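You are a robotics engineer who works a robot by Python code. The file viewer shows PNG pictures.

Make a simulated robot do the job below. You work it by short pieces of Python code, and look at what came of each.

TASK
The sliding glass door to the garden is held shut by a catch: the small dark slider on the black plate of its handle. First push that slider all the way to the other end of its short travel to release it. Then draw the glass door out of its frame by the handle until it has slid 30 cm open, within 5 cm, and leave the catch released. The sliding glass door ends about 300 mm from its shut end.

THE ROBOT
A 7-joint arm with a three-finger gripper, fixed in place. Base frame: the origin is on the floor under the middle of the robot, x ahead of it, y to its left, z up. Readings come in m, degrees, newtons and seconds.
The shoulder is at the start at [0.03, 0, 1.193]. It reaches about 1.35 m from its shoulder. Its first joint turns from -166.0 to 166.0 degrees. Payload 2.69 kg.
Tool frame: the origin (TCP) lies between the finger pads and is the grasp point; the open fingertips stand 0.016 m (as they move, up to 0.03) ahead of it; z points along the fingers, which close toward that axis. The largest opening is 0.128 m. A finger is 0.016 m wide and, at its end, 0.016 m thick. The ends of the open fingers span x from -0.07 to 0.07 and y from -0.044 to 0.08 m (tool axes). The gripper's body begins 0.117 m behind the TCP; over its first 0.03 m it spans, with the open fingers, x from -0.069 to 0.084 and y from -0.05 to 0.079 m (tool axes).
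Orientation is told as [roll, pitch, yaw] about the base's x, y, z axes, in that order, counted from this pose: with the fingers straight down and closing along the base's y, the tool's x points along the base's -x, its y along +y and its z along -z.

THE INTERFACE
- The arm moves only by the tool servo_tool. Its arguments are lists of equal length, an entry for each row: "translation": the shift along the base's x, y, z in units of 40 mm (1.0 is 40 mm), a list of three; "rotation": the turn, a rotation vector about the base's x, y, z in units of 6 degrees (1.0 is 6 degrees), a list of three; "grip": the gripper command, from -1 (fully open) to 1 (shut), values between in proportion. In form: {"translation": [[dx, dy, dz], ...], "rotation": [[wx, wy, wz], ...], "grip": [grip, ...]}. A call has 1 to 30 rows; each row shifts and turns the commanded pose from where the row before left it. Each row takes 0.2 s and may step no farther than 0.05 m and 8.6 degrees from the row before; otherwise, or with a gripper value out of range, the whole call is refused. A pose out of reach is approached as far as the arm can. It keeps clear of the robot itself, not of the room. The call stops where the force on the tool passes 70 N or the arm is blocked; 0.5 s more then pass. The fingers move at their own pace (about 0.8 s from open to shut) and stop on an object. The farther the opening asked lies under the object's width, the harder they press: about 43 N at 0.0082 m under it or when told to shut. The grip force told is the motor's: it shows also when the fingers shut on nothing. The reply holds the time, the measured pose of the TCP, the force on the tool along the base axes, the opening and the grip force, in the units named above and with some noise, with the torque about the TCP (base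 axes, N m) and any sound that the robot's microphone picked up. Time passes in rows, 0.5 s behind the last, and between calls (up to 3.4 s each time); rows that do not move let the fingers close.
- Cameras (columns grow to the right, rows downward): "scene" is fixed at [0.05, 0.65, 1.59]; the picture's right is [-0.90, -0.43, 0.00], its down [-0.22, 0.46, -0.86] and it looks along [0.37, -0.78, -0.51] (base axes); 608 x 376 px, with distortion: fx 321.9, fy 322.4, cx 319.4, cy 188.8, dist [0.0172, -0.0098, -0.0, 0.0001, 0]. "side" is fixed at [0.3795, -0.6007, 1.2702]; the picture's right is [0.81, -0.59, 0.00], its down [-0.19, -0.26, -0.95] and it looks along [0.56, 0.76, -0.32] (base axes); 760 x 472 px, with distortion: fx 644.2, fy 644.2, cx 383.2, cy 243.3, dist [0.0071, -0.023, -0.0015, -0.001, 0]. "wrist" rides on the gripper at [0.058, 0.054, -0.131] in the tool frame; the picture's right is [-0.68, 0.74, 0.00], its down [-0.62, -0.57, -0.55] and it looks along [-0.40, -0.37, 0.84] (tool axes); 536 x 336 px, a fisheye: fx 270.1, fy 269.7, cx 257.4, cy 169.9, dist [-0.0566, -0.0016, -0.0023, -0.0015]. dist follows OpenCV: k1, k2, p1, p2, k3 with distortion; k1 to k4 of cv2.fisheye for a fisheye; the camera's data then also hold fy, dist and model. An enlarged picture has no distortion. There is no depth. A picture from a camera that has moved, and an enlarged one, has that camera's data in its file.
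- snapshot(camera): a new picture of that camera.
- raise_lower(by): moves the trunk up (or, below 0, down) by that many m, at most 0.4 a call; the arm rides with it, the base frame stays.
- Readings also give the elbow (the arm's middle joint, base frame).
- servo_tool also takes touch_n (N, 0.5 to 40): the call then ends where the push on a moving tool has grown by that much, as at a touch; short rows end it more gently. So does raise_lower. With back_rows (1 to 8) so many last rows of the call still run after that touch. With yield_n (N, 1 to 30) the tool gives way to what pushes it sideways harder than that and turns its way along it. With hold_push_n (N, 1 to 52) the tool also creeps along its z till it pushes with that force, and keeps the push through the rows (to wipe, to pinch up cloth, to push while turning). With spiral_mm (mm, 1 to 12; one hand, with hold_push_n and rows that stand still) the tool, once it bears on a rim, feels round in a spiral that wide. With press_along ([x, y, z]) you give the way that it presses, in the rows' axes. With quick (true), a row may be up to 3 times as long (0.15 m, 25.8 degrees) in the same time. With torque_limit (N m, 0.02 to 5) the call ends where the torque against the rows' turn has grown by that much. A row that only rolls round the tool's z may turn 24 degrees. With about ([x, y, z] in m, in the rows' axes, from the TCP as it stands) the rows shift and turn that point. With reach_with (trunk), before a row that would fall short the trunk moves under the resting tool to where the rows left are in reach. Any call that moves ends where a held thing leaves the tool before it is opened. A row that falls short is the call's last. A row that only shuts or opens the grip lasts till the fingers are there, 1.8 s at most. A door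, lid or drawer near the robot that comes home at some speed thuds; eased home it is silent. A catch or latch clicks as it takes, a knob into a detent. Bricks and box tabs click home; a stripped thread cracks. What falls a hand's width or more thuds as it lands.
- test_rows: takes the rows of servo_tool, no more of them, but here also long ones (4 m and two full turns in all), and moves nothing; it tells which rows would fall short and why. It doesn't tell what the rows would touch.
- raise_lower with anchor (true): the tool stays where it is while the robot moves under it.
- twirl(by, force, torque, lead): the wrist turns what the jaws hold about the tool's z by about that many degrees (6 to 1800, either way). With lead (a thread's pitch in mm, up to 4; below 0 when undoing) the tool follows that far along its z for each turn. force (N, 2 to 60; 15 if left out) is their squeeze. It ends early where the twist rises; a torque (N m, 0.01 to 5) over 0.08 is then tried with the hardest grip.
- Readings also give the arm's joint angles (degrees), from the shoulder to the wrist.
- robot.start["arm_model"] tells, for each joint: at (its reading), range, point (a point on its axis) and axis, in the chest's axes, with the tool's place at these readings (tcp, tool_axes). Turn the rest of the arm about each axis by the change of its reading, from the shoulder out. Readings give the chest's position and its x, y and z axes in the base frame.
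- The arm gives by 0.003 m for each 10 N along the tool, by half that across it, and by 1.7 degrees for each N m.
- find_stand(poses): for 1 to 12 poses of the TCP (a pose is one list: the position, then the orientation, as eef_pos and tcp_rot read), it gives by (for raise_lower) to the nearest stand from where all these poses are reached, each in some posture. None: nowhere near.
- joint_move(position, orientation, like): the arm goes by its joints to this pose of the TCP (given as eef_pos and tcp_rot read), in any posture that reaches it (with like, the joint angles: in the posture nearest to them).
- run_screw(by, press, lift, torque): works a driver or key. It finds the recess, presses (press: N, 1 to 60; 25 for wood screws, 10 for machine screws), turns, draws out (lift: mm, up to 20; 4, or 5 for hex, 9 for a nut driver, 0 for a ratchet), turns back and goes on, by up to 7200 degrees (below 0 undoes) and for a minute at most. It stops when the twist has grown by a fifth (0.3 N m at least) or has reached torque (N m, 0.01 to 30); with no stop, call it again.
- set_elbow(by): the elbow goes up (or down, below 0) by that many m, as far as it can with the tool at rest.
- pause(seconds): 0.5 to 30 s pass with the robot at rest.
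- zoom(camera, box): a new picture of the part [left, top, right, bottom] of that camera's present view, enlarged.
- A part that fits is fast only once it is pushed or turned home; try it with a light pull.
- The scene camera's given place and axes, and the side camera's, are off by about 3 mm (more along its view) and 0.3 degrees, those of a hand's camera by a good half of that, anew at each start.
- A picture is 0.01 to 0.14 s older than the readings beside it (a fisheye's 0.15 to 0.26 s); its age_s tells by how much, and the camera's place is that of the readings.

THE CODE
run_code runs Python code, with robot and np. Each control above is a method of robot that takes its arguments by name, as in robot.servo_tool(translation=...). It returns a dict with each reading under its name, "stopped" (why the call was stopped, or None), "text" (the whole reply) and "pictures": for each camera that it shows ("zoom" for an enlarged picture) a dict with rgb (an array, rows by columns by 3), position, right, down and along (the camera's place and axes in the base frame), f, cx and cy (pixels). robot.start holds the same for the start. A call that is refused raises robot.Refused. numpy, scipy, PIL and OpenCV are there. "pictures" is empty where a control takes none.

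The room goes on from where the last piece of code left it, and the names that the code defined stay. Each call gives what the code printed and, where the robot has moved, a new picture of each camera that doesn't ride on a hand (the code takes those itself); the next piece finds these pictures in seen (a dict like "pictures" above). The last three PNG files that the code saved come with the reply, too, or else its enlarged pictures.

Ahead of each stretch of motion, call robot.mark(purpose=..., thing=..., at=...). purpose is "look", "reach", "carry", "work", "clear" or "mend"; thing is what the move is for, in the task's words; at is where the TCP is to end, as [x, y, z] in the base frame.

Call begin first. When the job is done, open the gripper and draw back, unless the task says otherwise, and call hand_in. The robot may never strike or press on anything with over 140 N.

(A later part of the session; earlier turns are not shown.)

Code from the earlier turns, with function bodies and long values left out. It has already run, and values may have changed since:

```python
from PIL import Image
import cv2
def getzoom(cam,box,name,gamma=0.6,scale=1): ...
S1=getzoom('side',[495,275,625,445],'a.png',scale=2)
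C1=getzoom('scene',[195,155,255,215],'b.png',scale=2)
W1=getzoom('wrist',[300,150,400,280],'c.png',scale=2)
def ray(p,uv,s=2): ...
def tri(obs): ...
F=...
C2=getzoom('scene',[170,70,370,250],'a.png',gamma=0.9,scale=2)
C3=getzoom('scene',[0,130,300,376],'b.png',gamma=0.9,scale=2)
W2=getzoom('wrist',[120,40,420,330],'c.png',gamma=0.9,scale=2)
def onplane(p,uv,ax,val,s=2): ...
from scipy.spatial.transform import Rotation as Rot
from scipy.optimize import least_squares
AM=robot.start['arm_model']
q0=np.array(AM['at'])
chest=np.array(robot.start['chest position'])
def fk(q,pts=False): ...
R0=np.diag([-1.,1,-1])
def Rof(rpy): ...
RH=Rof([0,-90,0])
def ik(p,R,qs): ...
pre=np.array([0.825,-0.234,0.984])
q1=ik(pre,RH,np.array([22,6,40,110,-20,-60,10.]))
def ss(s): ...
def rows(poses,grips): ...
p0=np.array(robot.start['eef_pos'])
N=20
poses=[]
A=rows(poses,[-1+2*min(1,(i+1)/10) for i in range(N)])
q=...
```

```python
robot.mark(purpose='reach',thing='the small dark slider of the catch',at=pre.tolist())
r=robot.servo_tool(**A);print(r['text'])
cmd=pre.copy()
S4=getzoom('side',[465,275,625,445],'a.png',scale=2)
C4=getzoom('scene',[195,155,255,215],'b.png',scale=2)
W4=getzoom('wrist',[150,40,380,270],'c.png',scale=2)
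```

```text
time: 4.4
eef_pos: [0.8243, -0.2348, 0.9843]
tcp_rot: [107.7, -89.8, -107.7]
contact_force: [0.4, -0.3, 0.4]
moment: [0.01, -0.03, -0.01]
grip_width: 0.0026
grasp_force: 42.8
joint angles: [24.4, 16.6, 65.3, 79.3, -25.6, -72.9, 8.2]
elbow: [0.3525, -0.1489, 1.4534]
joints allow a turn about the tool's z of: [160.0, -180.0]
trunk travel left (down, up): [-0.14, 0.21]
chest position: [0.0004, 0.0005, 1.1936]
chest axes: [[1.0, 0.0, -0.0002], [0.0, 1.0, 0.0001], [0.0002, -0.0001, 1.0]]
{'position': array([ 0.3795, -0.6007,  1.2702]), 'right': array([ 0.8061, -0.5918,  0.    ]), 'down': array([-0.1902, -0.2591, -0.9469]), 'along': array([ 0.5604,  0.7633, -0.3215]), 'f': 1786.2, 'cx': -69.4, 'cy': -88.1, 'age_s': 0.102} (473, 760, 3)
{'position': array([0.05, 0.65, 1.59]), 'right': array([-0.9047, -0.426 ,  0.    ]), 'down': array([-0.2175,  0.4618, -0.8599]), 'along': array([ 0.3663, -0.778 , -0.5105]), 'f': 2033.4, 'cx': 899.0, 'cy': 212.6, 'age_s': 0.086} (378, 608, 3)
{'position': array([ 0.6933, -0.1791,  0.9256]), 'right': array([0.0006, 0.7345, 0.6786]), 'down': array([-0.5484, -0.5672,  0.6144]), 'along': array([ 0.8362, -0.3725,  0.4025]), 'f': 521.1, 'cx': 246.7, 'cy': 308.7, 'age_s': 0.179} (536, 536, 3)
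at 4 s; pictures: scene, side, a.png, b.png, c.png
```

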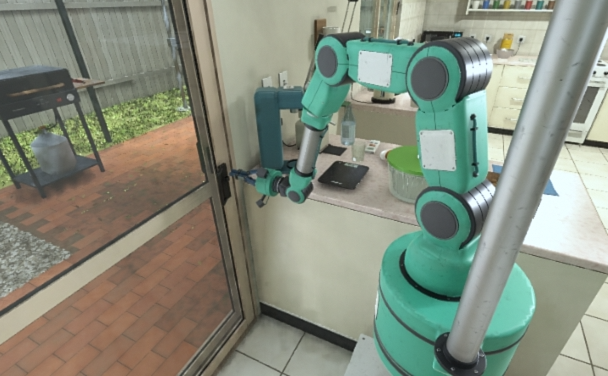

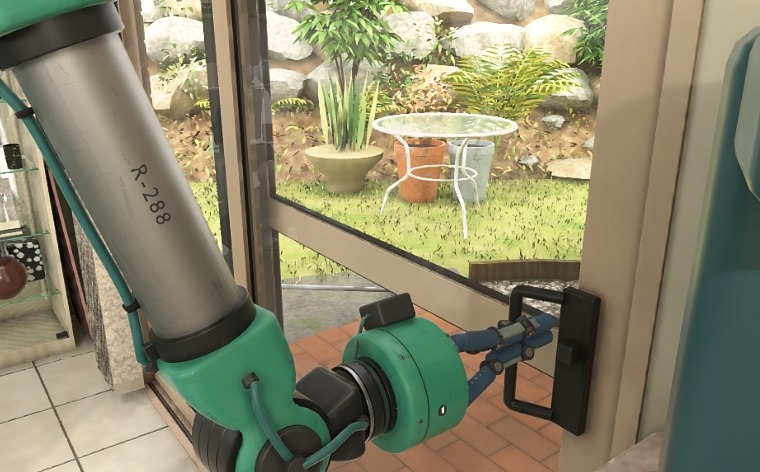

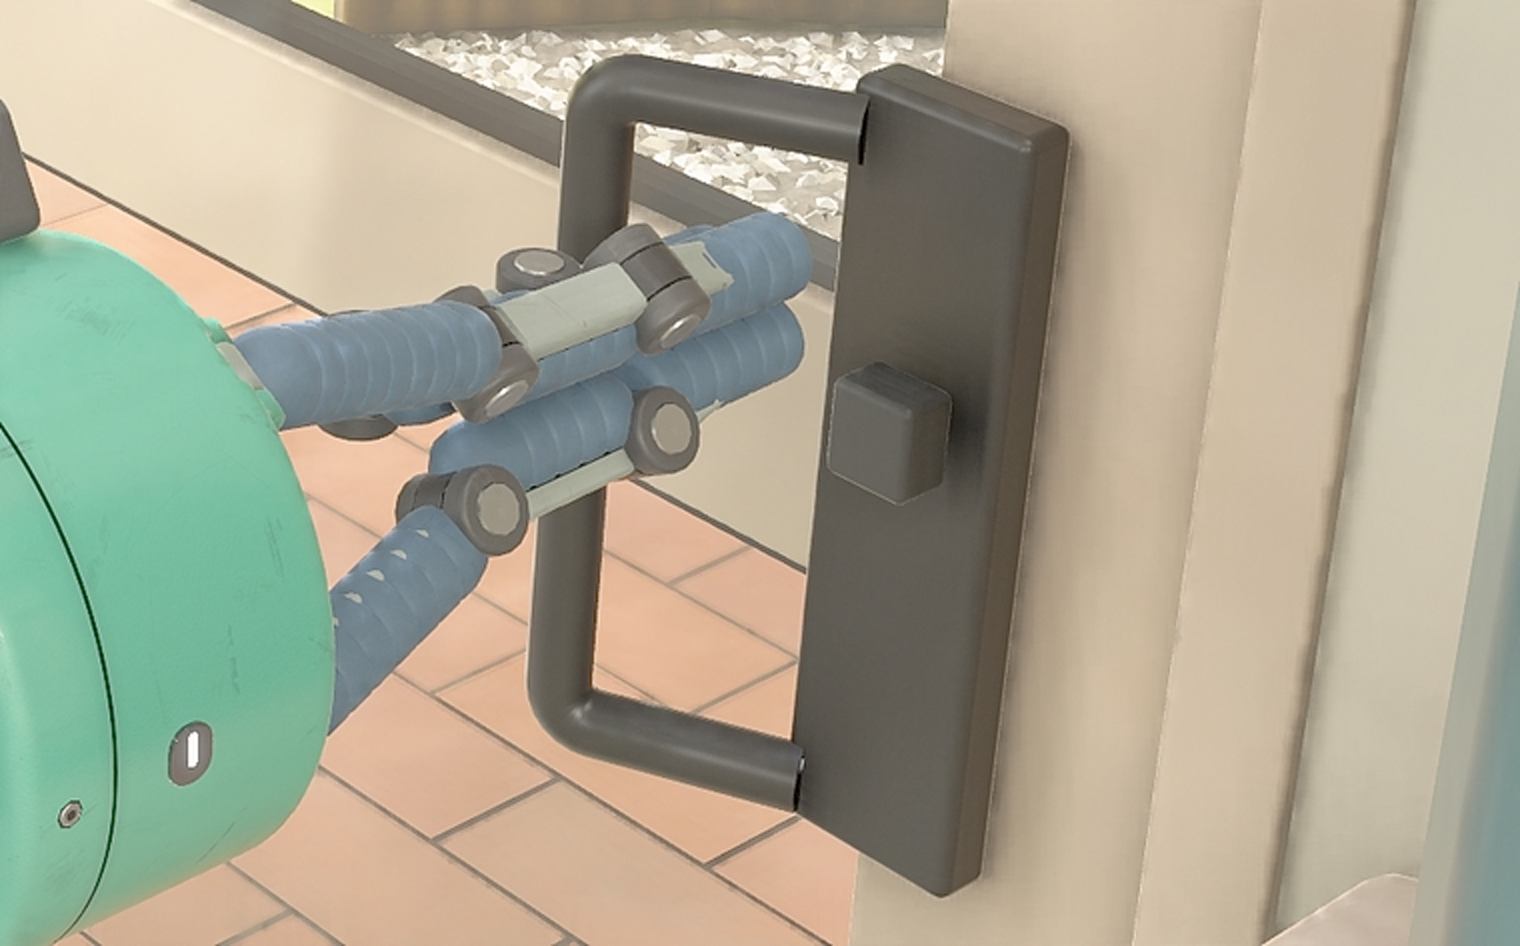

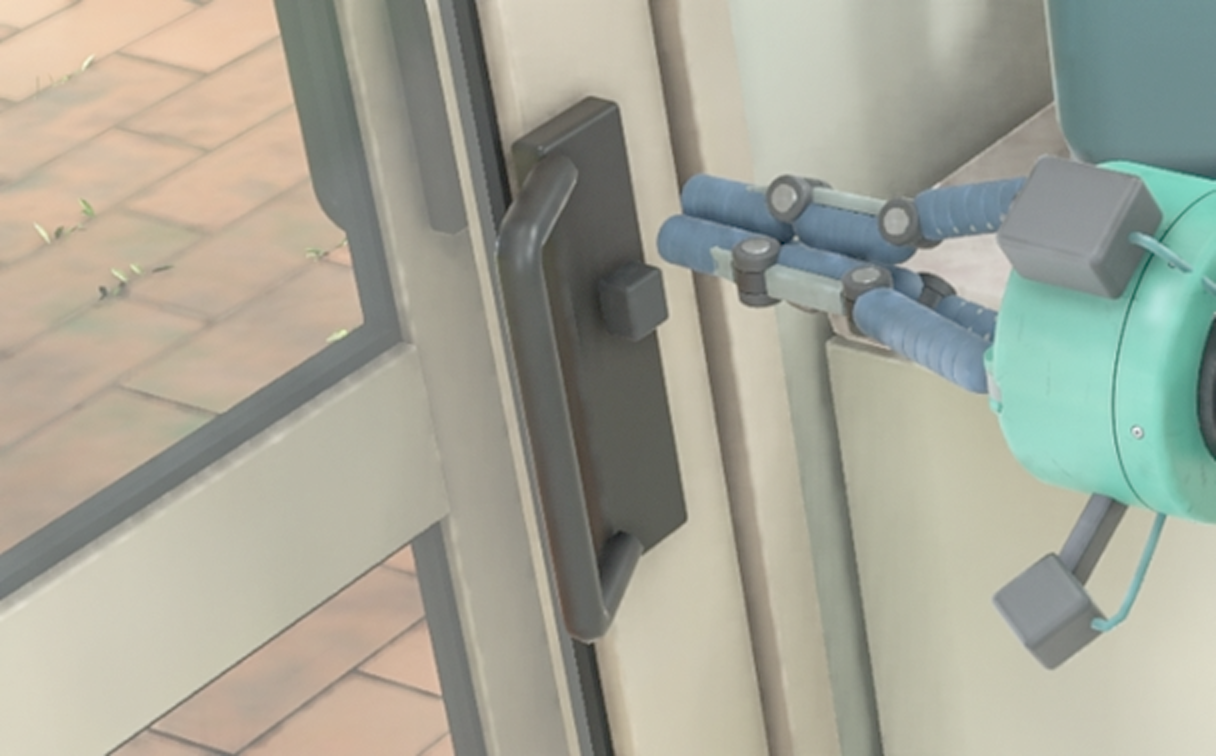

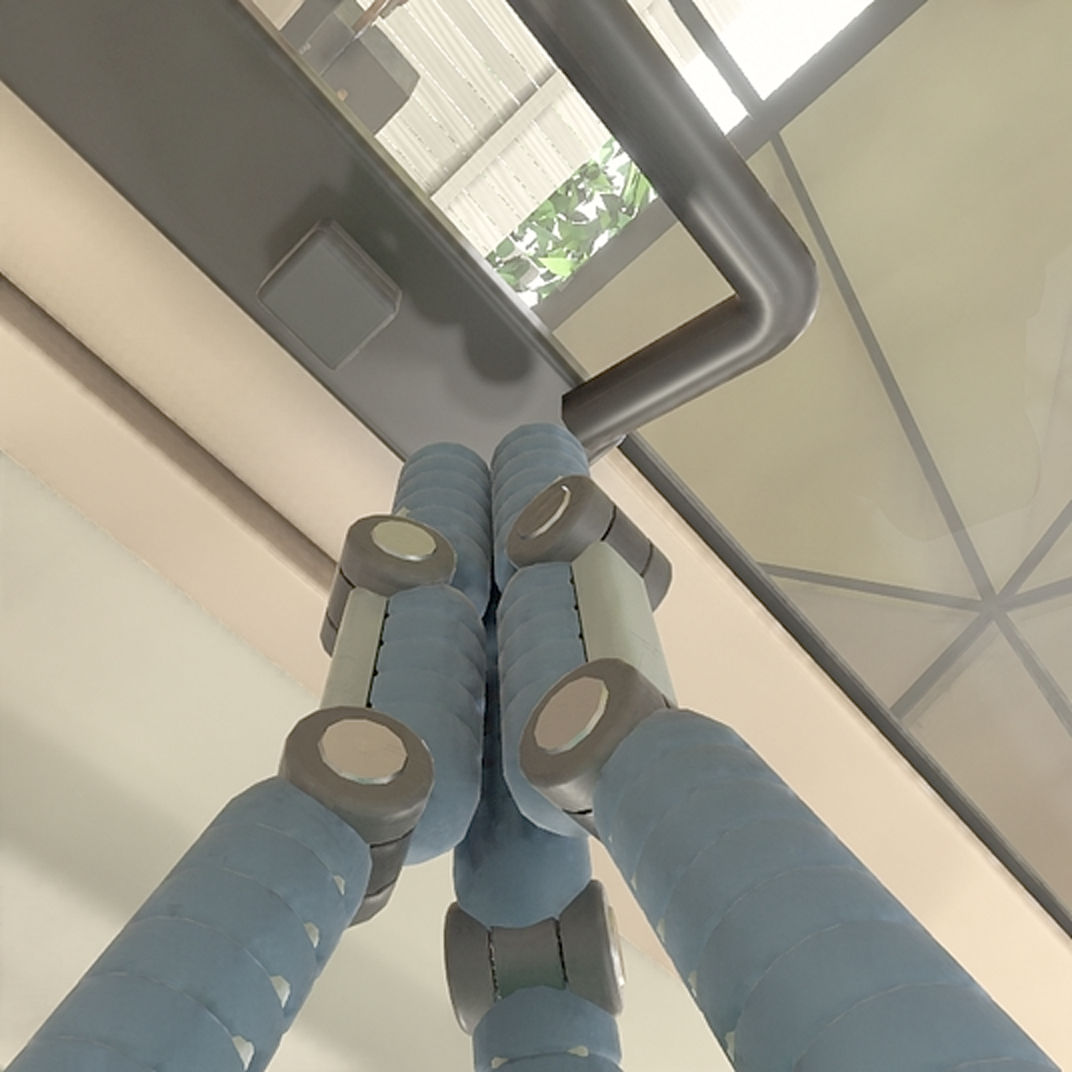

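```python
G={'sl T-':(334,367),'sl T+':(394,309),'sl B-':(259,294),'sl B+':(322,228),'bar top':(778,297)}
for k,uv in G.items():
    s,c,w=F[k]
    print(k,tri([(S1,s),(C1,c),(W1,w),(W4,uv)])[0],tri([(W1,w),(W4,uv)]),tri([(S1,s),(C1,c)])[0])
def proj(p,X,s=2):
    d=np.array(X)-p['position'];z=d@p['along']
    return (np.array([p['cx']+p['f']*(d@p['right'])/z,p['cy']+p['f']*(d@p['down'])/z])+0.5)*s-0.5
tcp=np.array(r['eef_pos'])
for p,n in ((S4,'a.png'),(C4,'b.png'),(W4,'c.png')):
    im=np.array(Image.open(n))
    for a in (90,210,330):
        c=0.0093*np.array([np.cos(np.radians(a)),np.sin(np.radians(a)),0])
        for L,col in ((0.028,(255,0,0)),):
            pts=[proj(p,tcp+RH@(c+[0.008*np.cos(t),0.008*np.sin(t),L])) for t in np.linspace(0,6.283,40)]
            cv2.polylines(im,[np.round(pts).astype(np.int32)],True,col,1)
    c=proj(p,tcp+[0.028,0,0]).astype(int)
    Image.fromarray(cv2.resize(im[max(0,c[1]-200):c[1]+200,c[0]-200:c[0]+200],None,fx=2,fy=2)).save(n)
```

```text
sl T- [ 0.8791 -0.2452  0.9564] (array([ 0.8775, -0.2458,  0.9543]), [np.float64(0.3), np.float64(0.3)]) [ 0.8798 -0.2439  0.9586]
sl T+ [ 0.8782 -0.2292  0.957 ] (array([ 0.8774, -0.2301,  0.9543]), [np.float64(0.3), np.float64(0.3)]) [ 0.8782 -0.2279  0.9597]
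sl B- [ 0.8789 -0.2452  0.9384] (array([ 0.8769, -0.2458,  0.9363]), [np.float64(0.7), np.float64(0.7)]) [ 0.8799 -0.2438  0.9406]
sl B+ [ 0.8785 -0.2288  0.9388] (array([ 0.8776, -0.2295,  0.9364]), [np.float64(0.6), np.float64(0.6)]) [ 0.8788 -0.2276  0.9411]
bar top [ 0.8699 -0.1774  0.9993] (array([ 0.869 , -0.1784,  0.9952]), [np.float64(0.3), np.float64(0.3)]) [ 0.8691 -0.1757  1.0032]
at 4 s; pictures: a.png, b.png, c.png
```

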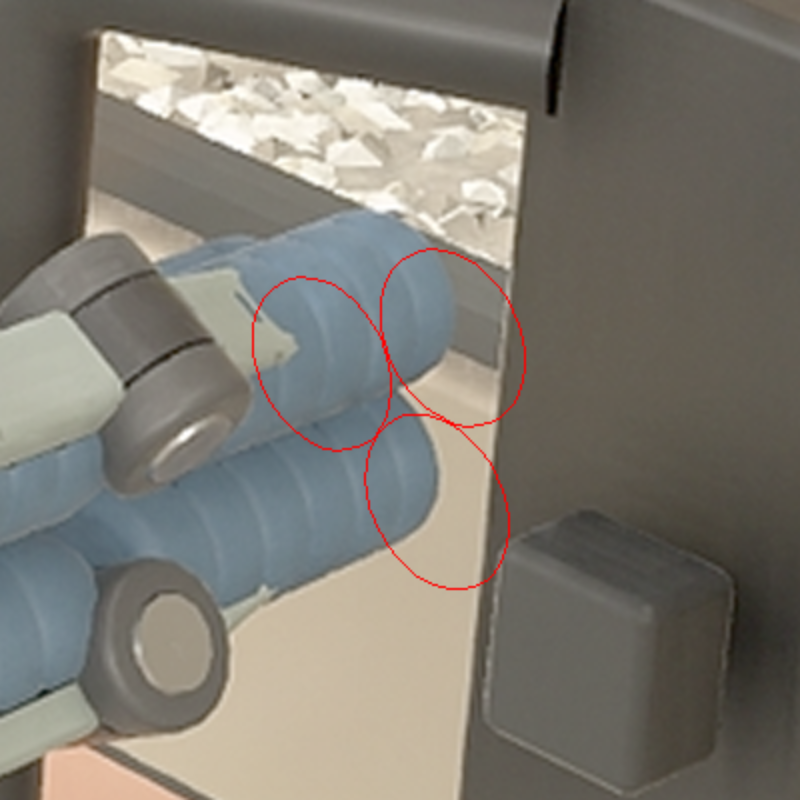

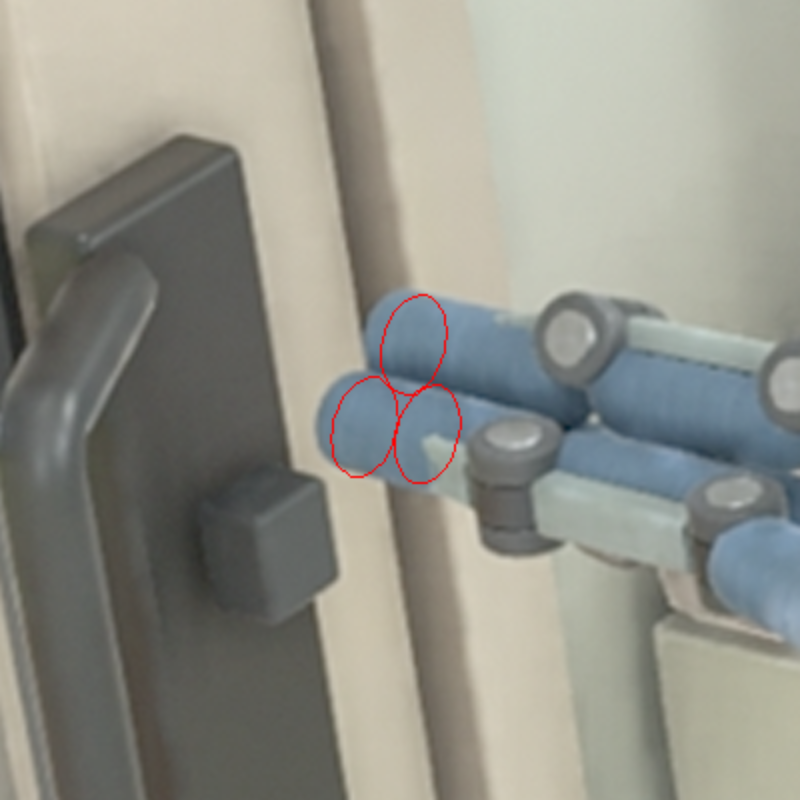

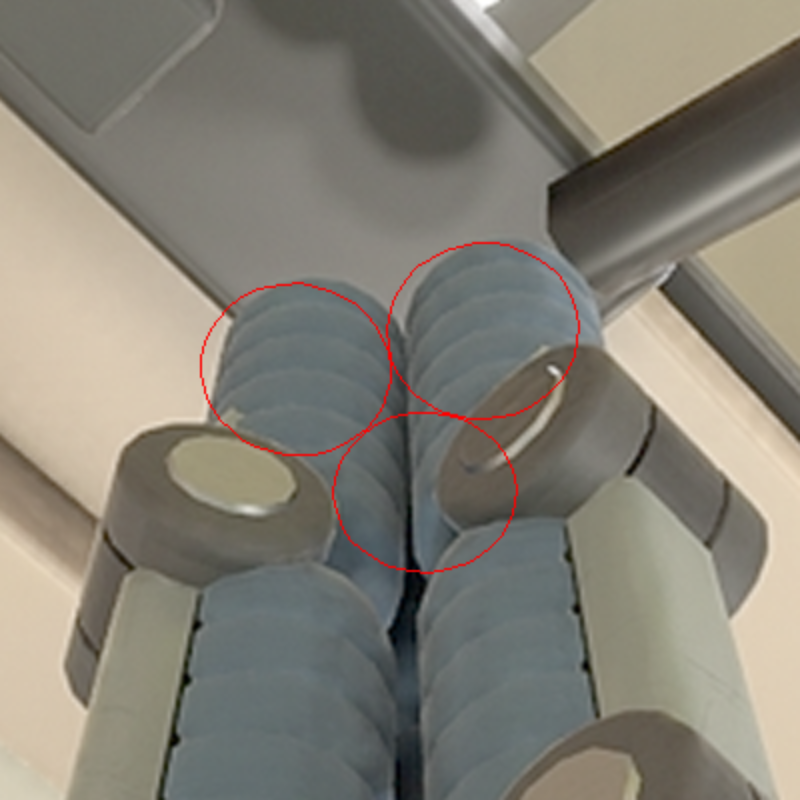

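```python
tipU=tcp+RH@np.array([0.0093*np.cos(np.radians(210)),0.0093*np.sin(np.radians(210)),0.028])
a=proj(S4,tipU)+[-35,-18];b=proj(C4,tipU)+[-6,-2]
x,e=tri([(S4,a),(C4,b)]);print(tipU,x,x-tipU,e)
def shifted(p,du,dv):
    p=dict(p);p['cx']+=du/2;p['cy']+=dv/2;return p
S1c=shifted(S1,-35,-18);C1c=shifted(C1,-6,-2);W4c=shifted(W4,8,0)
for k,(s,c,w) in F.items():
    o=[(S1c,s),(C1c,c)]
    print(k,tri(o),tri(o+[(W4c,G[k])]) if k in G else '')
```

```text
[ 0.8523 -0.2394  0.9924] [ 0.8494 -0.2342  0.9954] [-0.0029  0.0052  0.003 ] [np.float64(0.8), np.float64(0.8)]
plate T- (array([ 0.8974, -0.2572,  1.0078]), [np.float64(0.0), np.float64(0.0)]) 
plate T+ (array([ 0.8999, -0.219 ,  1.0067]), [np.float64(0.4), np.float64(0.4)]) 
plate B- (array([ 0.8964, -0.2579,  0.8512]), [np.float64(0.5), np.float64(0.5)]) 
plate back T- (array([ 0.9075, -0.2581,  1.0087]), [np.float64(0.3), np.float64(0.3)]) 
plate back T+ (array([ 0.9078, -0.2206,  1.0083]), [np.float64(0.5), np.float64(0.5)]) 
sl T- (array([ 0.8828, -0.2492,  0.9554]), [np.float64(0.2), np.float64(0.2)]) (array([ 0.8833, -0.249 ,  0.9548]), [np.float64(0.5), np.float64(0.7), np.float64(0.8)])
sl T+ (array([ 0.8814, -0.2332,  0.9564]), [np.float64(0.0), np.float64(0.0)]) (array([ 0.8823, -0.2329,  0.9553]), [np.float64(0.6), np.float64(1.2), np.float64(1.4)])
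sl B- (array([ 0.8829, -0.2491,  0.9373]), [np.float64(0.1), np.float64(0.1)]) (array([ 0.8835, -0.2489,  0.9366]), [np.float64(0.5), np.float64(0.8), np.float64(0.9)])
sl B+ (array([ 0.882 , -0.233 ,  0.9378]), [np.float64(0.4), np.float64(0.4)]) (array([ 0.8828, -0.2324,  0.9368]), [np.float64(0.8), np.float64(1.3), np.float64(1.5)])
sl back T- (array([ 0.894 , -0.2495,  0.9557]), [np.float64(0.2), np.float64(0.2)]) 
sl back T+ (array([ 0.8931, -0.2337,  0.9568]), [np.float64(0.1), np.float64(0.1)]) 
bar top (array([ 0.8726, -0.1812,  0.9998]), [np.float64(1.3), np.float64(1.3)]) (array([ 0.874 , -0.1805,  0.9983]), [np.float64(1.0), np.float64(2.6), np.float64(2.1)])
bar bot (array([ 0.8746, -0.1809,  0.8601]), [np.float64(0.2), np.float64(0.2)])
at 4 s; pictures: none, as the robot has not moved
```

```python
def line(d,n,grip,ease=True):
    d=np.array(d,float);s=np.array([ss(i/n) if ease else i/n for i in range(n+1)])
    g=grip if hasattr(grip,'__len__') else [grip]*n
    return dict(translation=[(d*k/0.04).tolist() for k in np.diff(s)],rotation=[[0,0,0]]*n,grip=[float(x) for x in g])
def show(r): print({k:r[k] for k in ('stopped','time','eef_pos','contact_force','moment','grip_width','grasp_force')}); print([l for l in r['text'].split('\n') if 'sound' in l or 'heard' in l or 'click' in l])
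tgt=np.array([0.861,-0.2348,0.978])
robot.mark(purpose='reach',thing='the small dark slider of the catch',at=tgt.tolist())
r=robot.servo_tool(**line(tgt-tcp,8,1,ease=False),touch_n=3);print(r['text'])
S5=getzoom('side',[495,275,625,445],'a.png',scale=2)
C5=getzoom('scene',[195,155,255,215],'b.png',scale=2)
W5=getzoom('wrist',[150,40,380,270],'c.png',scale=2)
```

```text
time: 6.4
eef_pos: [0.8626, -0.2328, 0.978]
tcp_rot: [97.6, -89.7, -97.6]
contact_force: [0.3, -0.6, -0.4]
moment: [0.01, -0.03, 0.03]
grip_width: 0.0026
grasp_force: 43.1
joint angles: [22.9, 20.3, 63.5, 75.2, -24.4, -70.7, 8.7]
elbow: [0.3745, -0.1449, 1.4389]
joints allow a turn about the tool's z of: [160.0, -180.0]
trunk travel left (down, up): [-0.14, 0.21]
chest position: [0.0005, 0.0006, 1.1936]
chest axes: [[1.0, 0.0, -0.0002], [0.0, 1.0, 0.0], [0.0002, 0.0, 1.0]]
{'position': array([ 0.3795, -0.6007,  1.2702]), 'right': array([ 0.8061, -0.5918,  0.    ]), 'down': array([-0.1902, -0.2591, -0.9469]), 'along': array([ 0.5604,  0.7633, -0.3215]), 'f': 1786.2, 'cx': -111.1, 'cy': -88.1, 'age_s': 0.105} (473, 760, 3)
{'position': array([0.05, 0.65, 1.59]), 'right': array([-0.9047, -0.426 ,  0.    ]), 'down': array([-0.2175,  0.4618, -0.8599]), 'along': array([ 0.3663, -0.778 , -0.5105]), 'f': 2033.4, 'cx': 899.0, 'cy': 212.6, 'age_s': 0.089} (378, 608, 3)
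{'position': array([ 0.7293, -0.1782,  0.9192]), 'right': array([-0.002 ,  0.7357,  0.6773]), 'down': array([-0.5498, -0.5665,  0.6138]), 'along': array([ 0.8352, -0.3711,  0.4056]), 'f': 521.1, 'cx': 246.7, 'cy': 308.7, 'age_s': 0.181} (536, 536, 3)
at 6 s; pictures: scene, side, a.png, b.png, c.png
```

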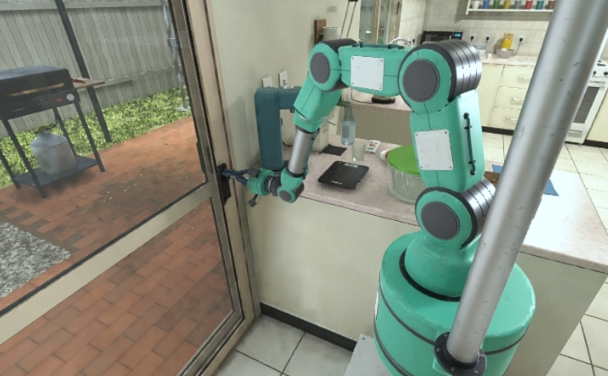

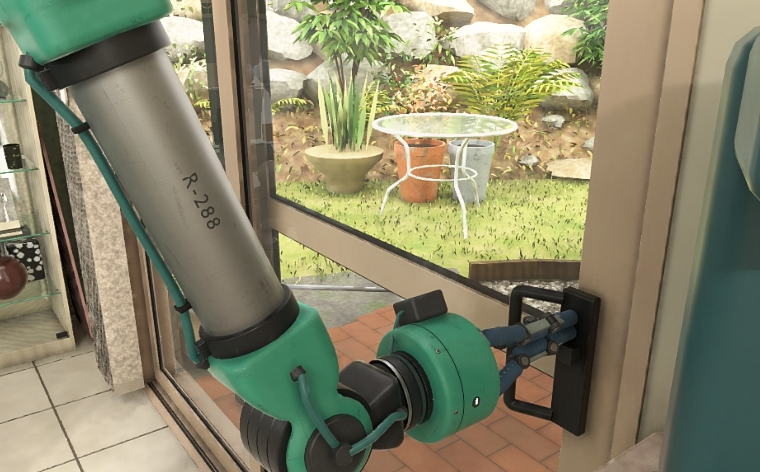

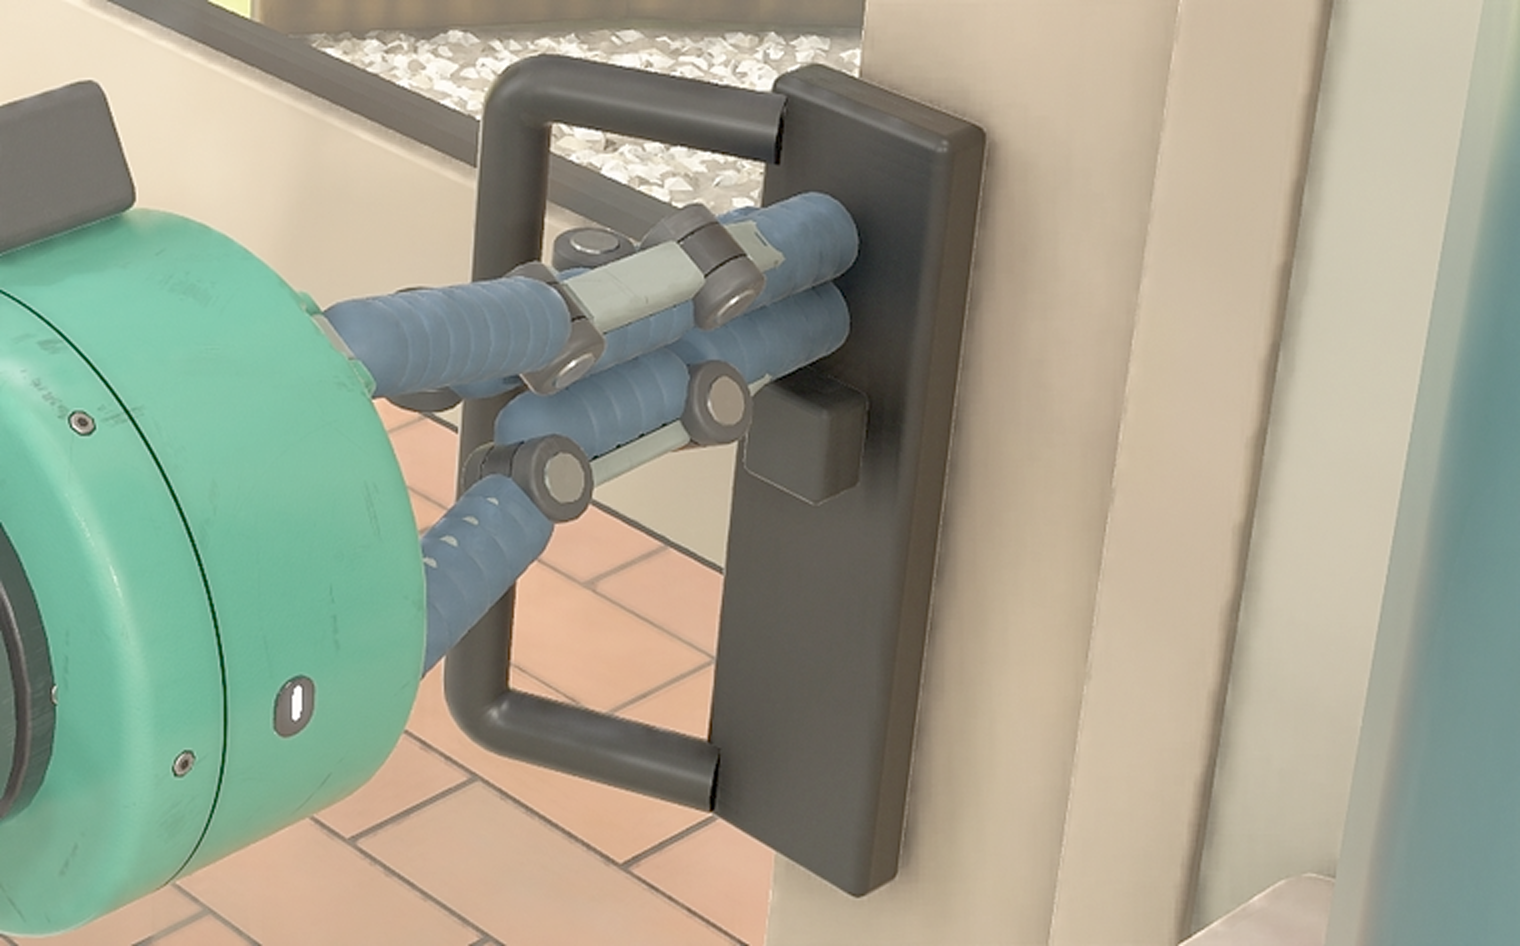

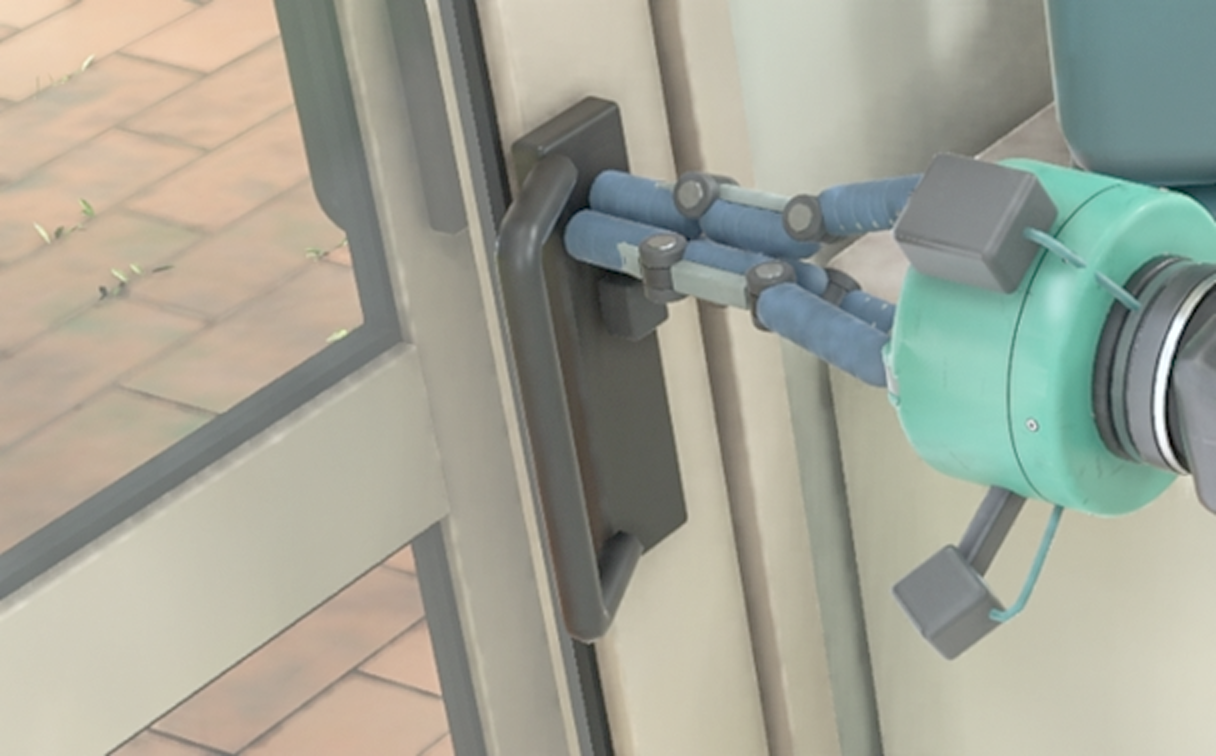

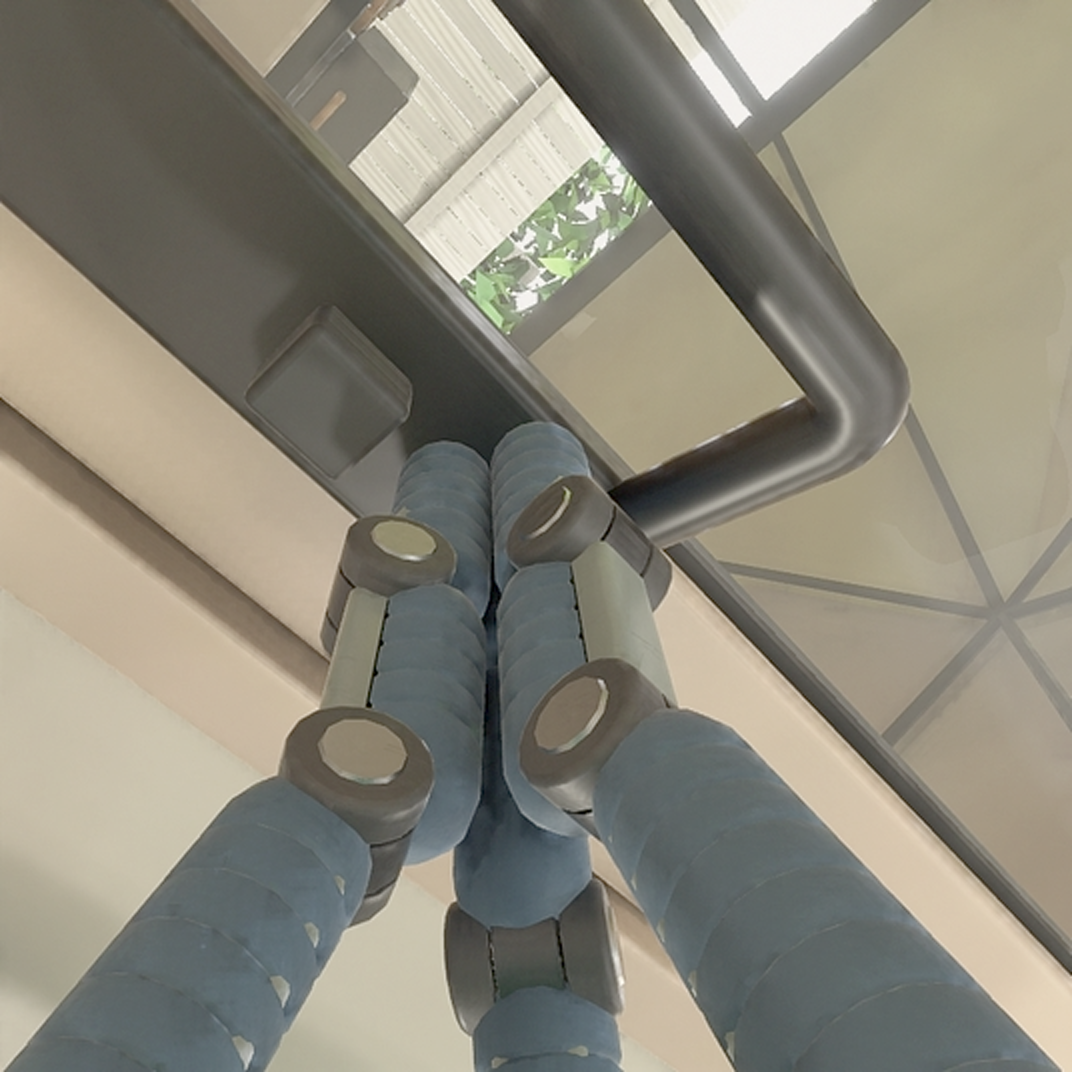

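```python
robot.mark(purpose='work',thing='the small dark slider of the catch',at=[0.862,-0.234,0.94])
r=robot.servo_tool(**line([0,0,-0.045],30,1,ease=False),touch_n=12);print(r['text'])
S6=getzoom('side',[495,275,625,445],'a.png',scale=2)
W6=getzoom('wrist',[150,40,380,270],'c.png',scale=2)
```

```text
time: 13.0
eef_pos: [0.8605, -0.2325, 0.9412]
tcp_rot: [177.9, -89.3, -177.8]
contact_force: [0.1, 1.2, 2.5]
moment: [-0.02, -0.03, -0.02]
grip_width: 0.0026
grasp_force: 42.8
joint angles: [23.0, 24.5, 64.4, 72.2, -24.1, -73.3, 7.6]
elbow: [0.3884, -0.152, 1.4044]
joints allow a turn about the tool's z of: [160.0, -180.0]
trunk travel left (down, up): [-0.14, 0.21]
chest position: [0.0002, 0.0006, 1.1936]
chest axes: [[1.0, 0.0, 0.0001], [0.0, 1.0, 0.0], [-0.0001, 0.0, 1.0]]
stopped in row 30: the force on the tool changed by as much as was asked; the commanded pose now lies on the row's line, as far along as the tool got
{'position': array([ 0.3795, -0.6007,  1.2702]), 'right': array([ 0.8061, -0.5918,  0.    ]), 'down': array([-0.1902, -0.2591, -0.9469]), 'along': array([ 0.5604,  0.7633, -0.3215]), 'f': 1786.2, 'cx': -111.1, 'cy': -88.1, 'age_s': 0.094} (473, 760, 3)
{'position': array([ 0.7291, -0.1785,  0.8803]), 'right': array([-0.0069,  0.7357,  0.6773]), 'down': array([-0.5562, -0.5657,  0.6088]), 'along': array([ 0.831 , -0.3725,  0.4131]), 'f': 521.1, 'cx': 246.7, 'cy': 308.7, 'age_s': 0.204} (536, 536, 3)
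at 13 s; pictures: scene, side, a.png, c.png
```

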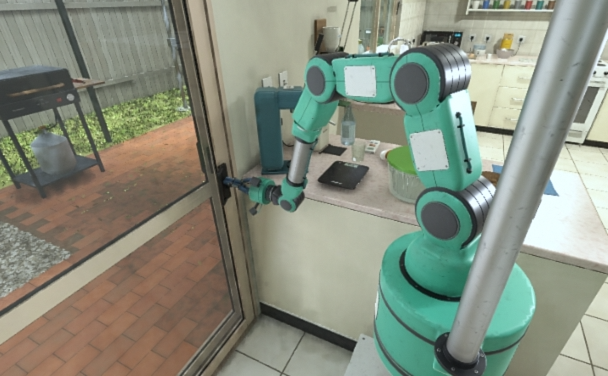

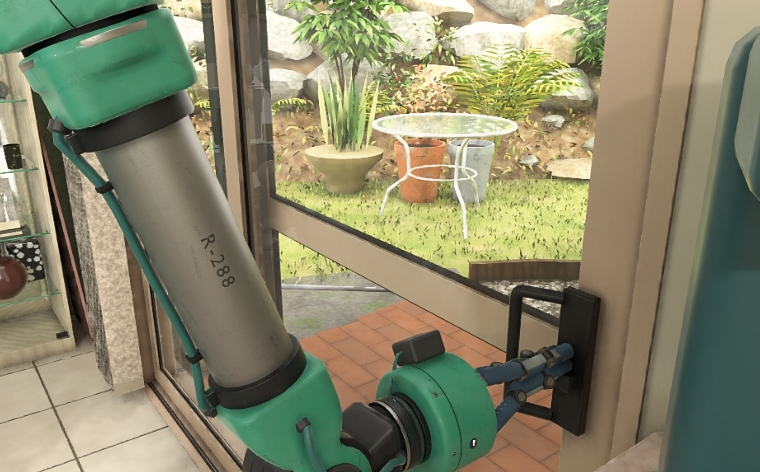

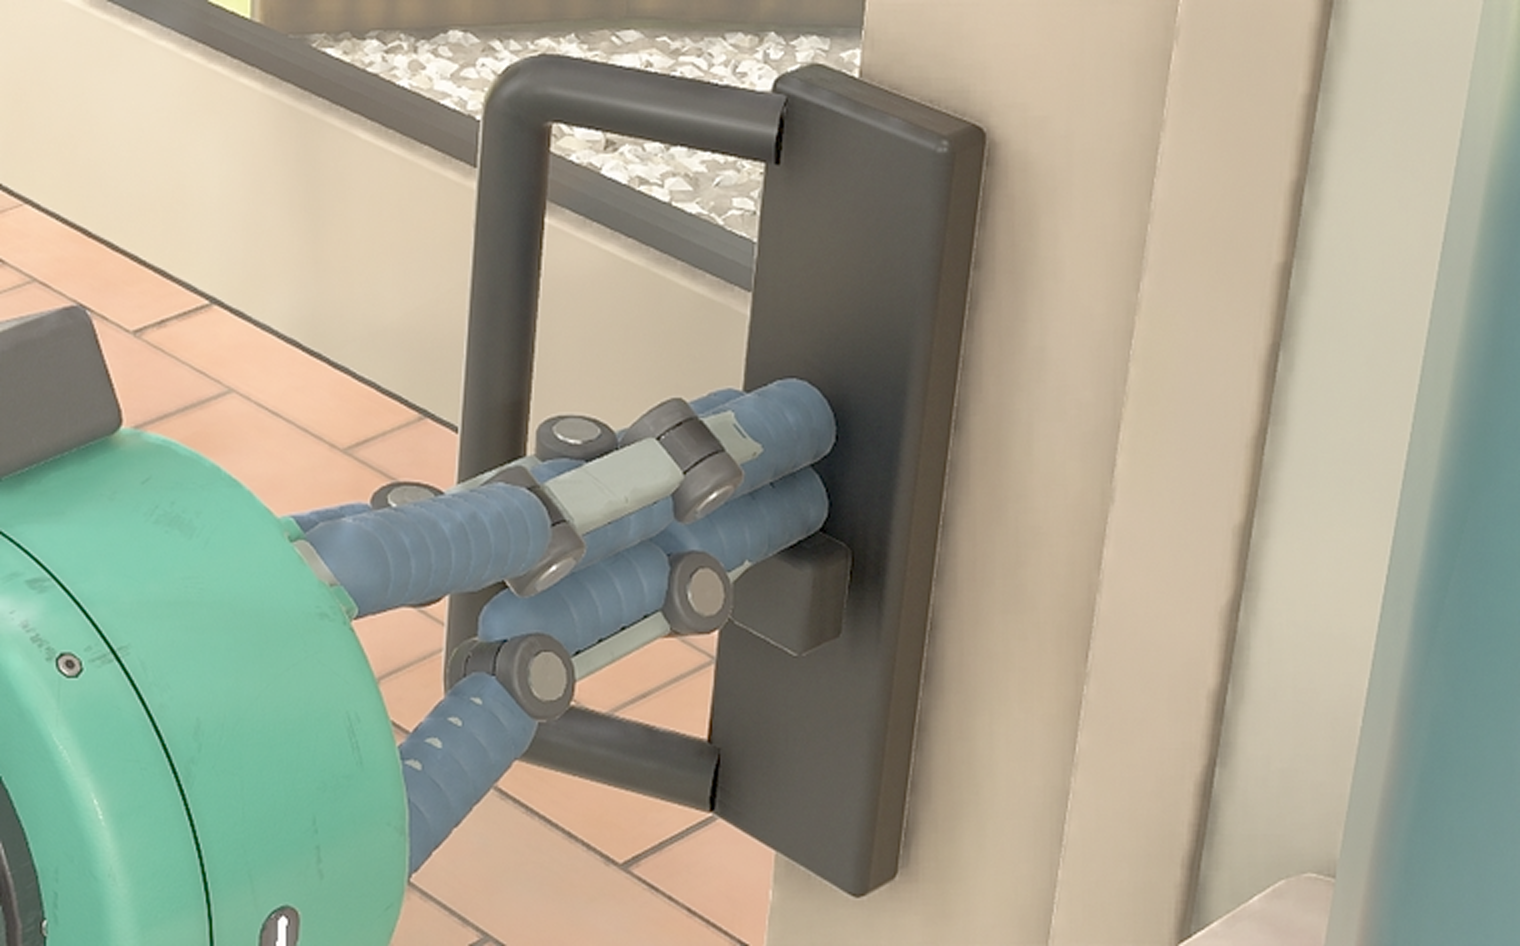

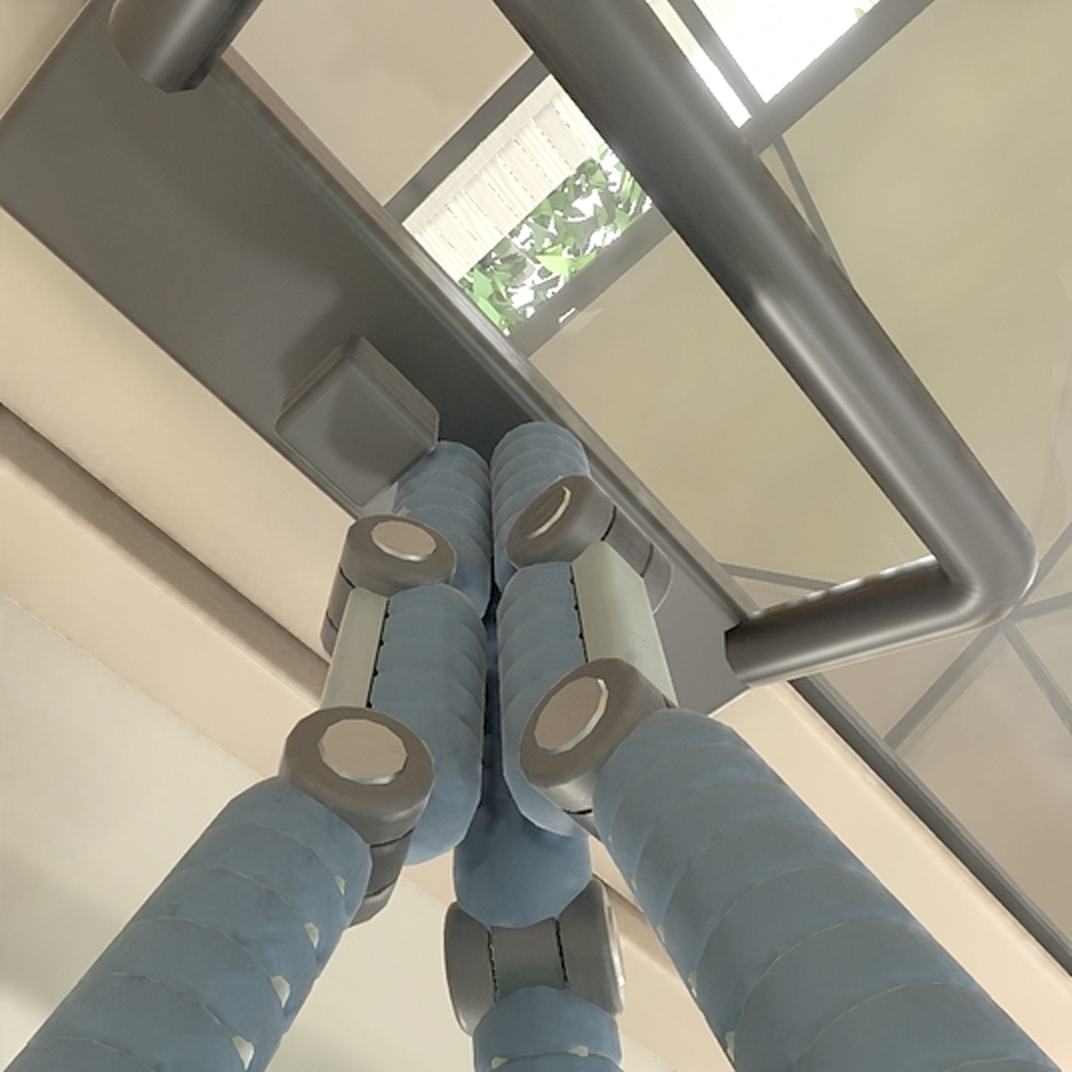

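```python
S7=getzoom('side',[535,345,605,415],'a.png',gamma=0.5,scale=2)
a=onplane(S1,(818,503),0,0.879);b=onplane(S6,(802,655),0,0.879);print(a,b,b-a)
print('plate',onplane(S1,(947,143),0,0.893),onplane(S1,(860,896),0,0.893))
print('slider',onplane(S1,(828,411),0,0.879),onplane(S1,(818,503),0,0.879))
# bar axis from the silhouettes
def azi(p,uv):
    c,d=ray(p,uv);return c[:2],d[:2]/np.linalg.norm(d[:2])
def mid(p,a,b):
    c,d1=azi(p,a);_,d2=azi(p,b);d=d1+d2;return c,d/np.linalg.norm(d),np.arccos(d1@d2)
Ls=[mid(S1c,(460,400),(529,400)),mid(C1c,(524,420),(569,420)),mid(W1,(522,340),(607,340)),mid(shifted(W5,8,0),(652,203),(750,122))]
Aa=np.zeros((2,2));bb=np.zeros(2)
for c,d,w in Ls: M=np.eye(2)-np.outer(d,d);Aa+=M;bb+=M@c
xy=np.linalg.solve(Aa,bb);print(xy,[(round(1000*float(d[0]*(xy-c)[1]-d[1]*(xy-c)[0]),1),round(1000*w*np.linalg.norm(xy-c),1)) for c,d,w in Ls])
```

```text
{'position': array([ 0.3795, -0.6007,  1.2702]), 'right': array([ 0.8061, -0.5918,  0.    ]), 'down': array([-0.1902, -0.2591, -0.9469]), 'along': array([ 0.5604,  0.7633, -0.3215]), 'f': 4332.6, 'cx': -878.1, 'cy': -684.9, 'age_s': 0.094} (473, 760, 3)
[ 0.879  -0.2441  0.9402] [ 0.879  -0.2441  0.9081] [ 0.     -0.     -0.0321]
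plate [ 0.893  -0.253   1.0119] [ 0.893  -0.2528  0.8542]
slider [ 0.879  -0.2441  0.9592] [ 0.879  -0.2441  0.9402]
[ 0.8736 -0.1776] [(1.1, np.float64(13.3)), (1.0, np.float64(13.3)), (-0.1, np.float64(13.7)), (-1.5, np.float64(15.1))]
at 13 s; pictures: a.png
```

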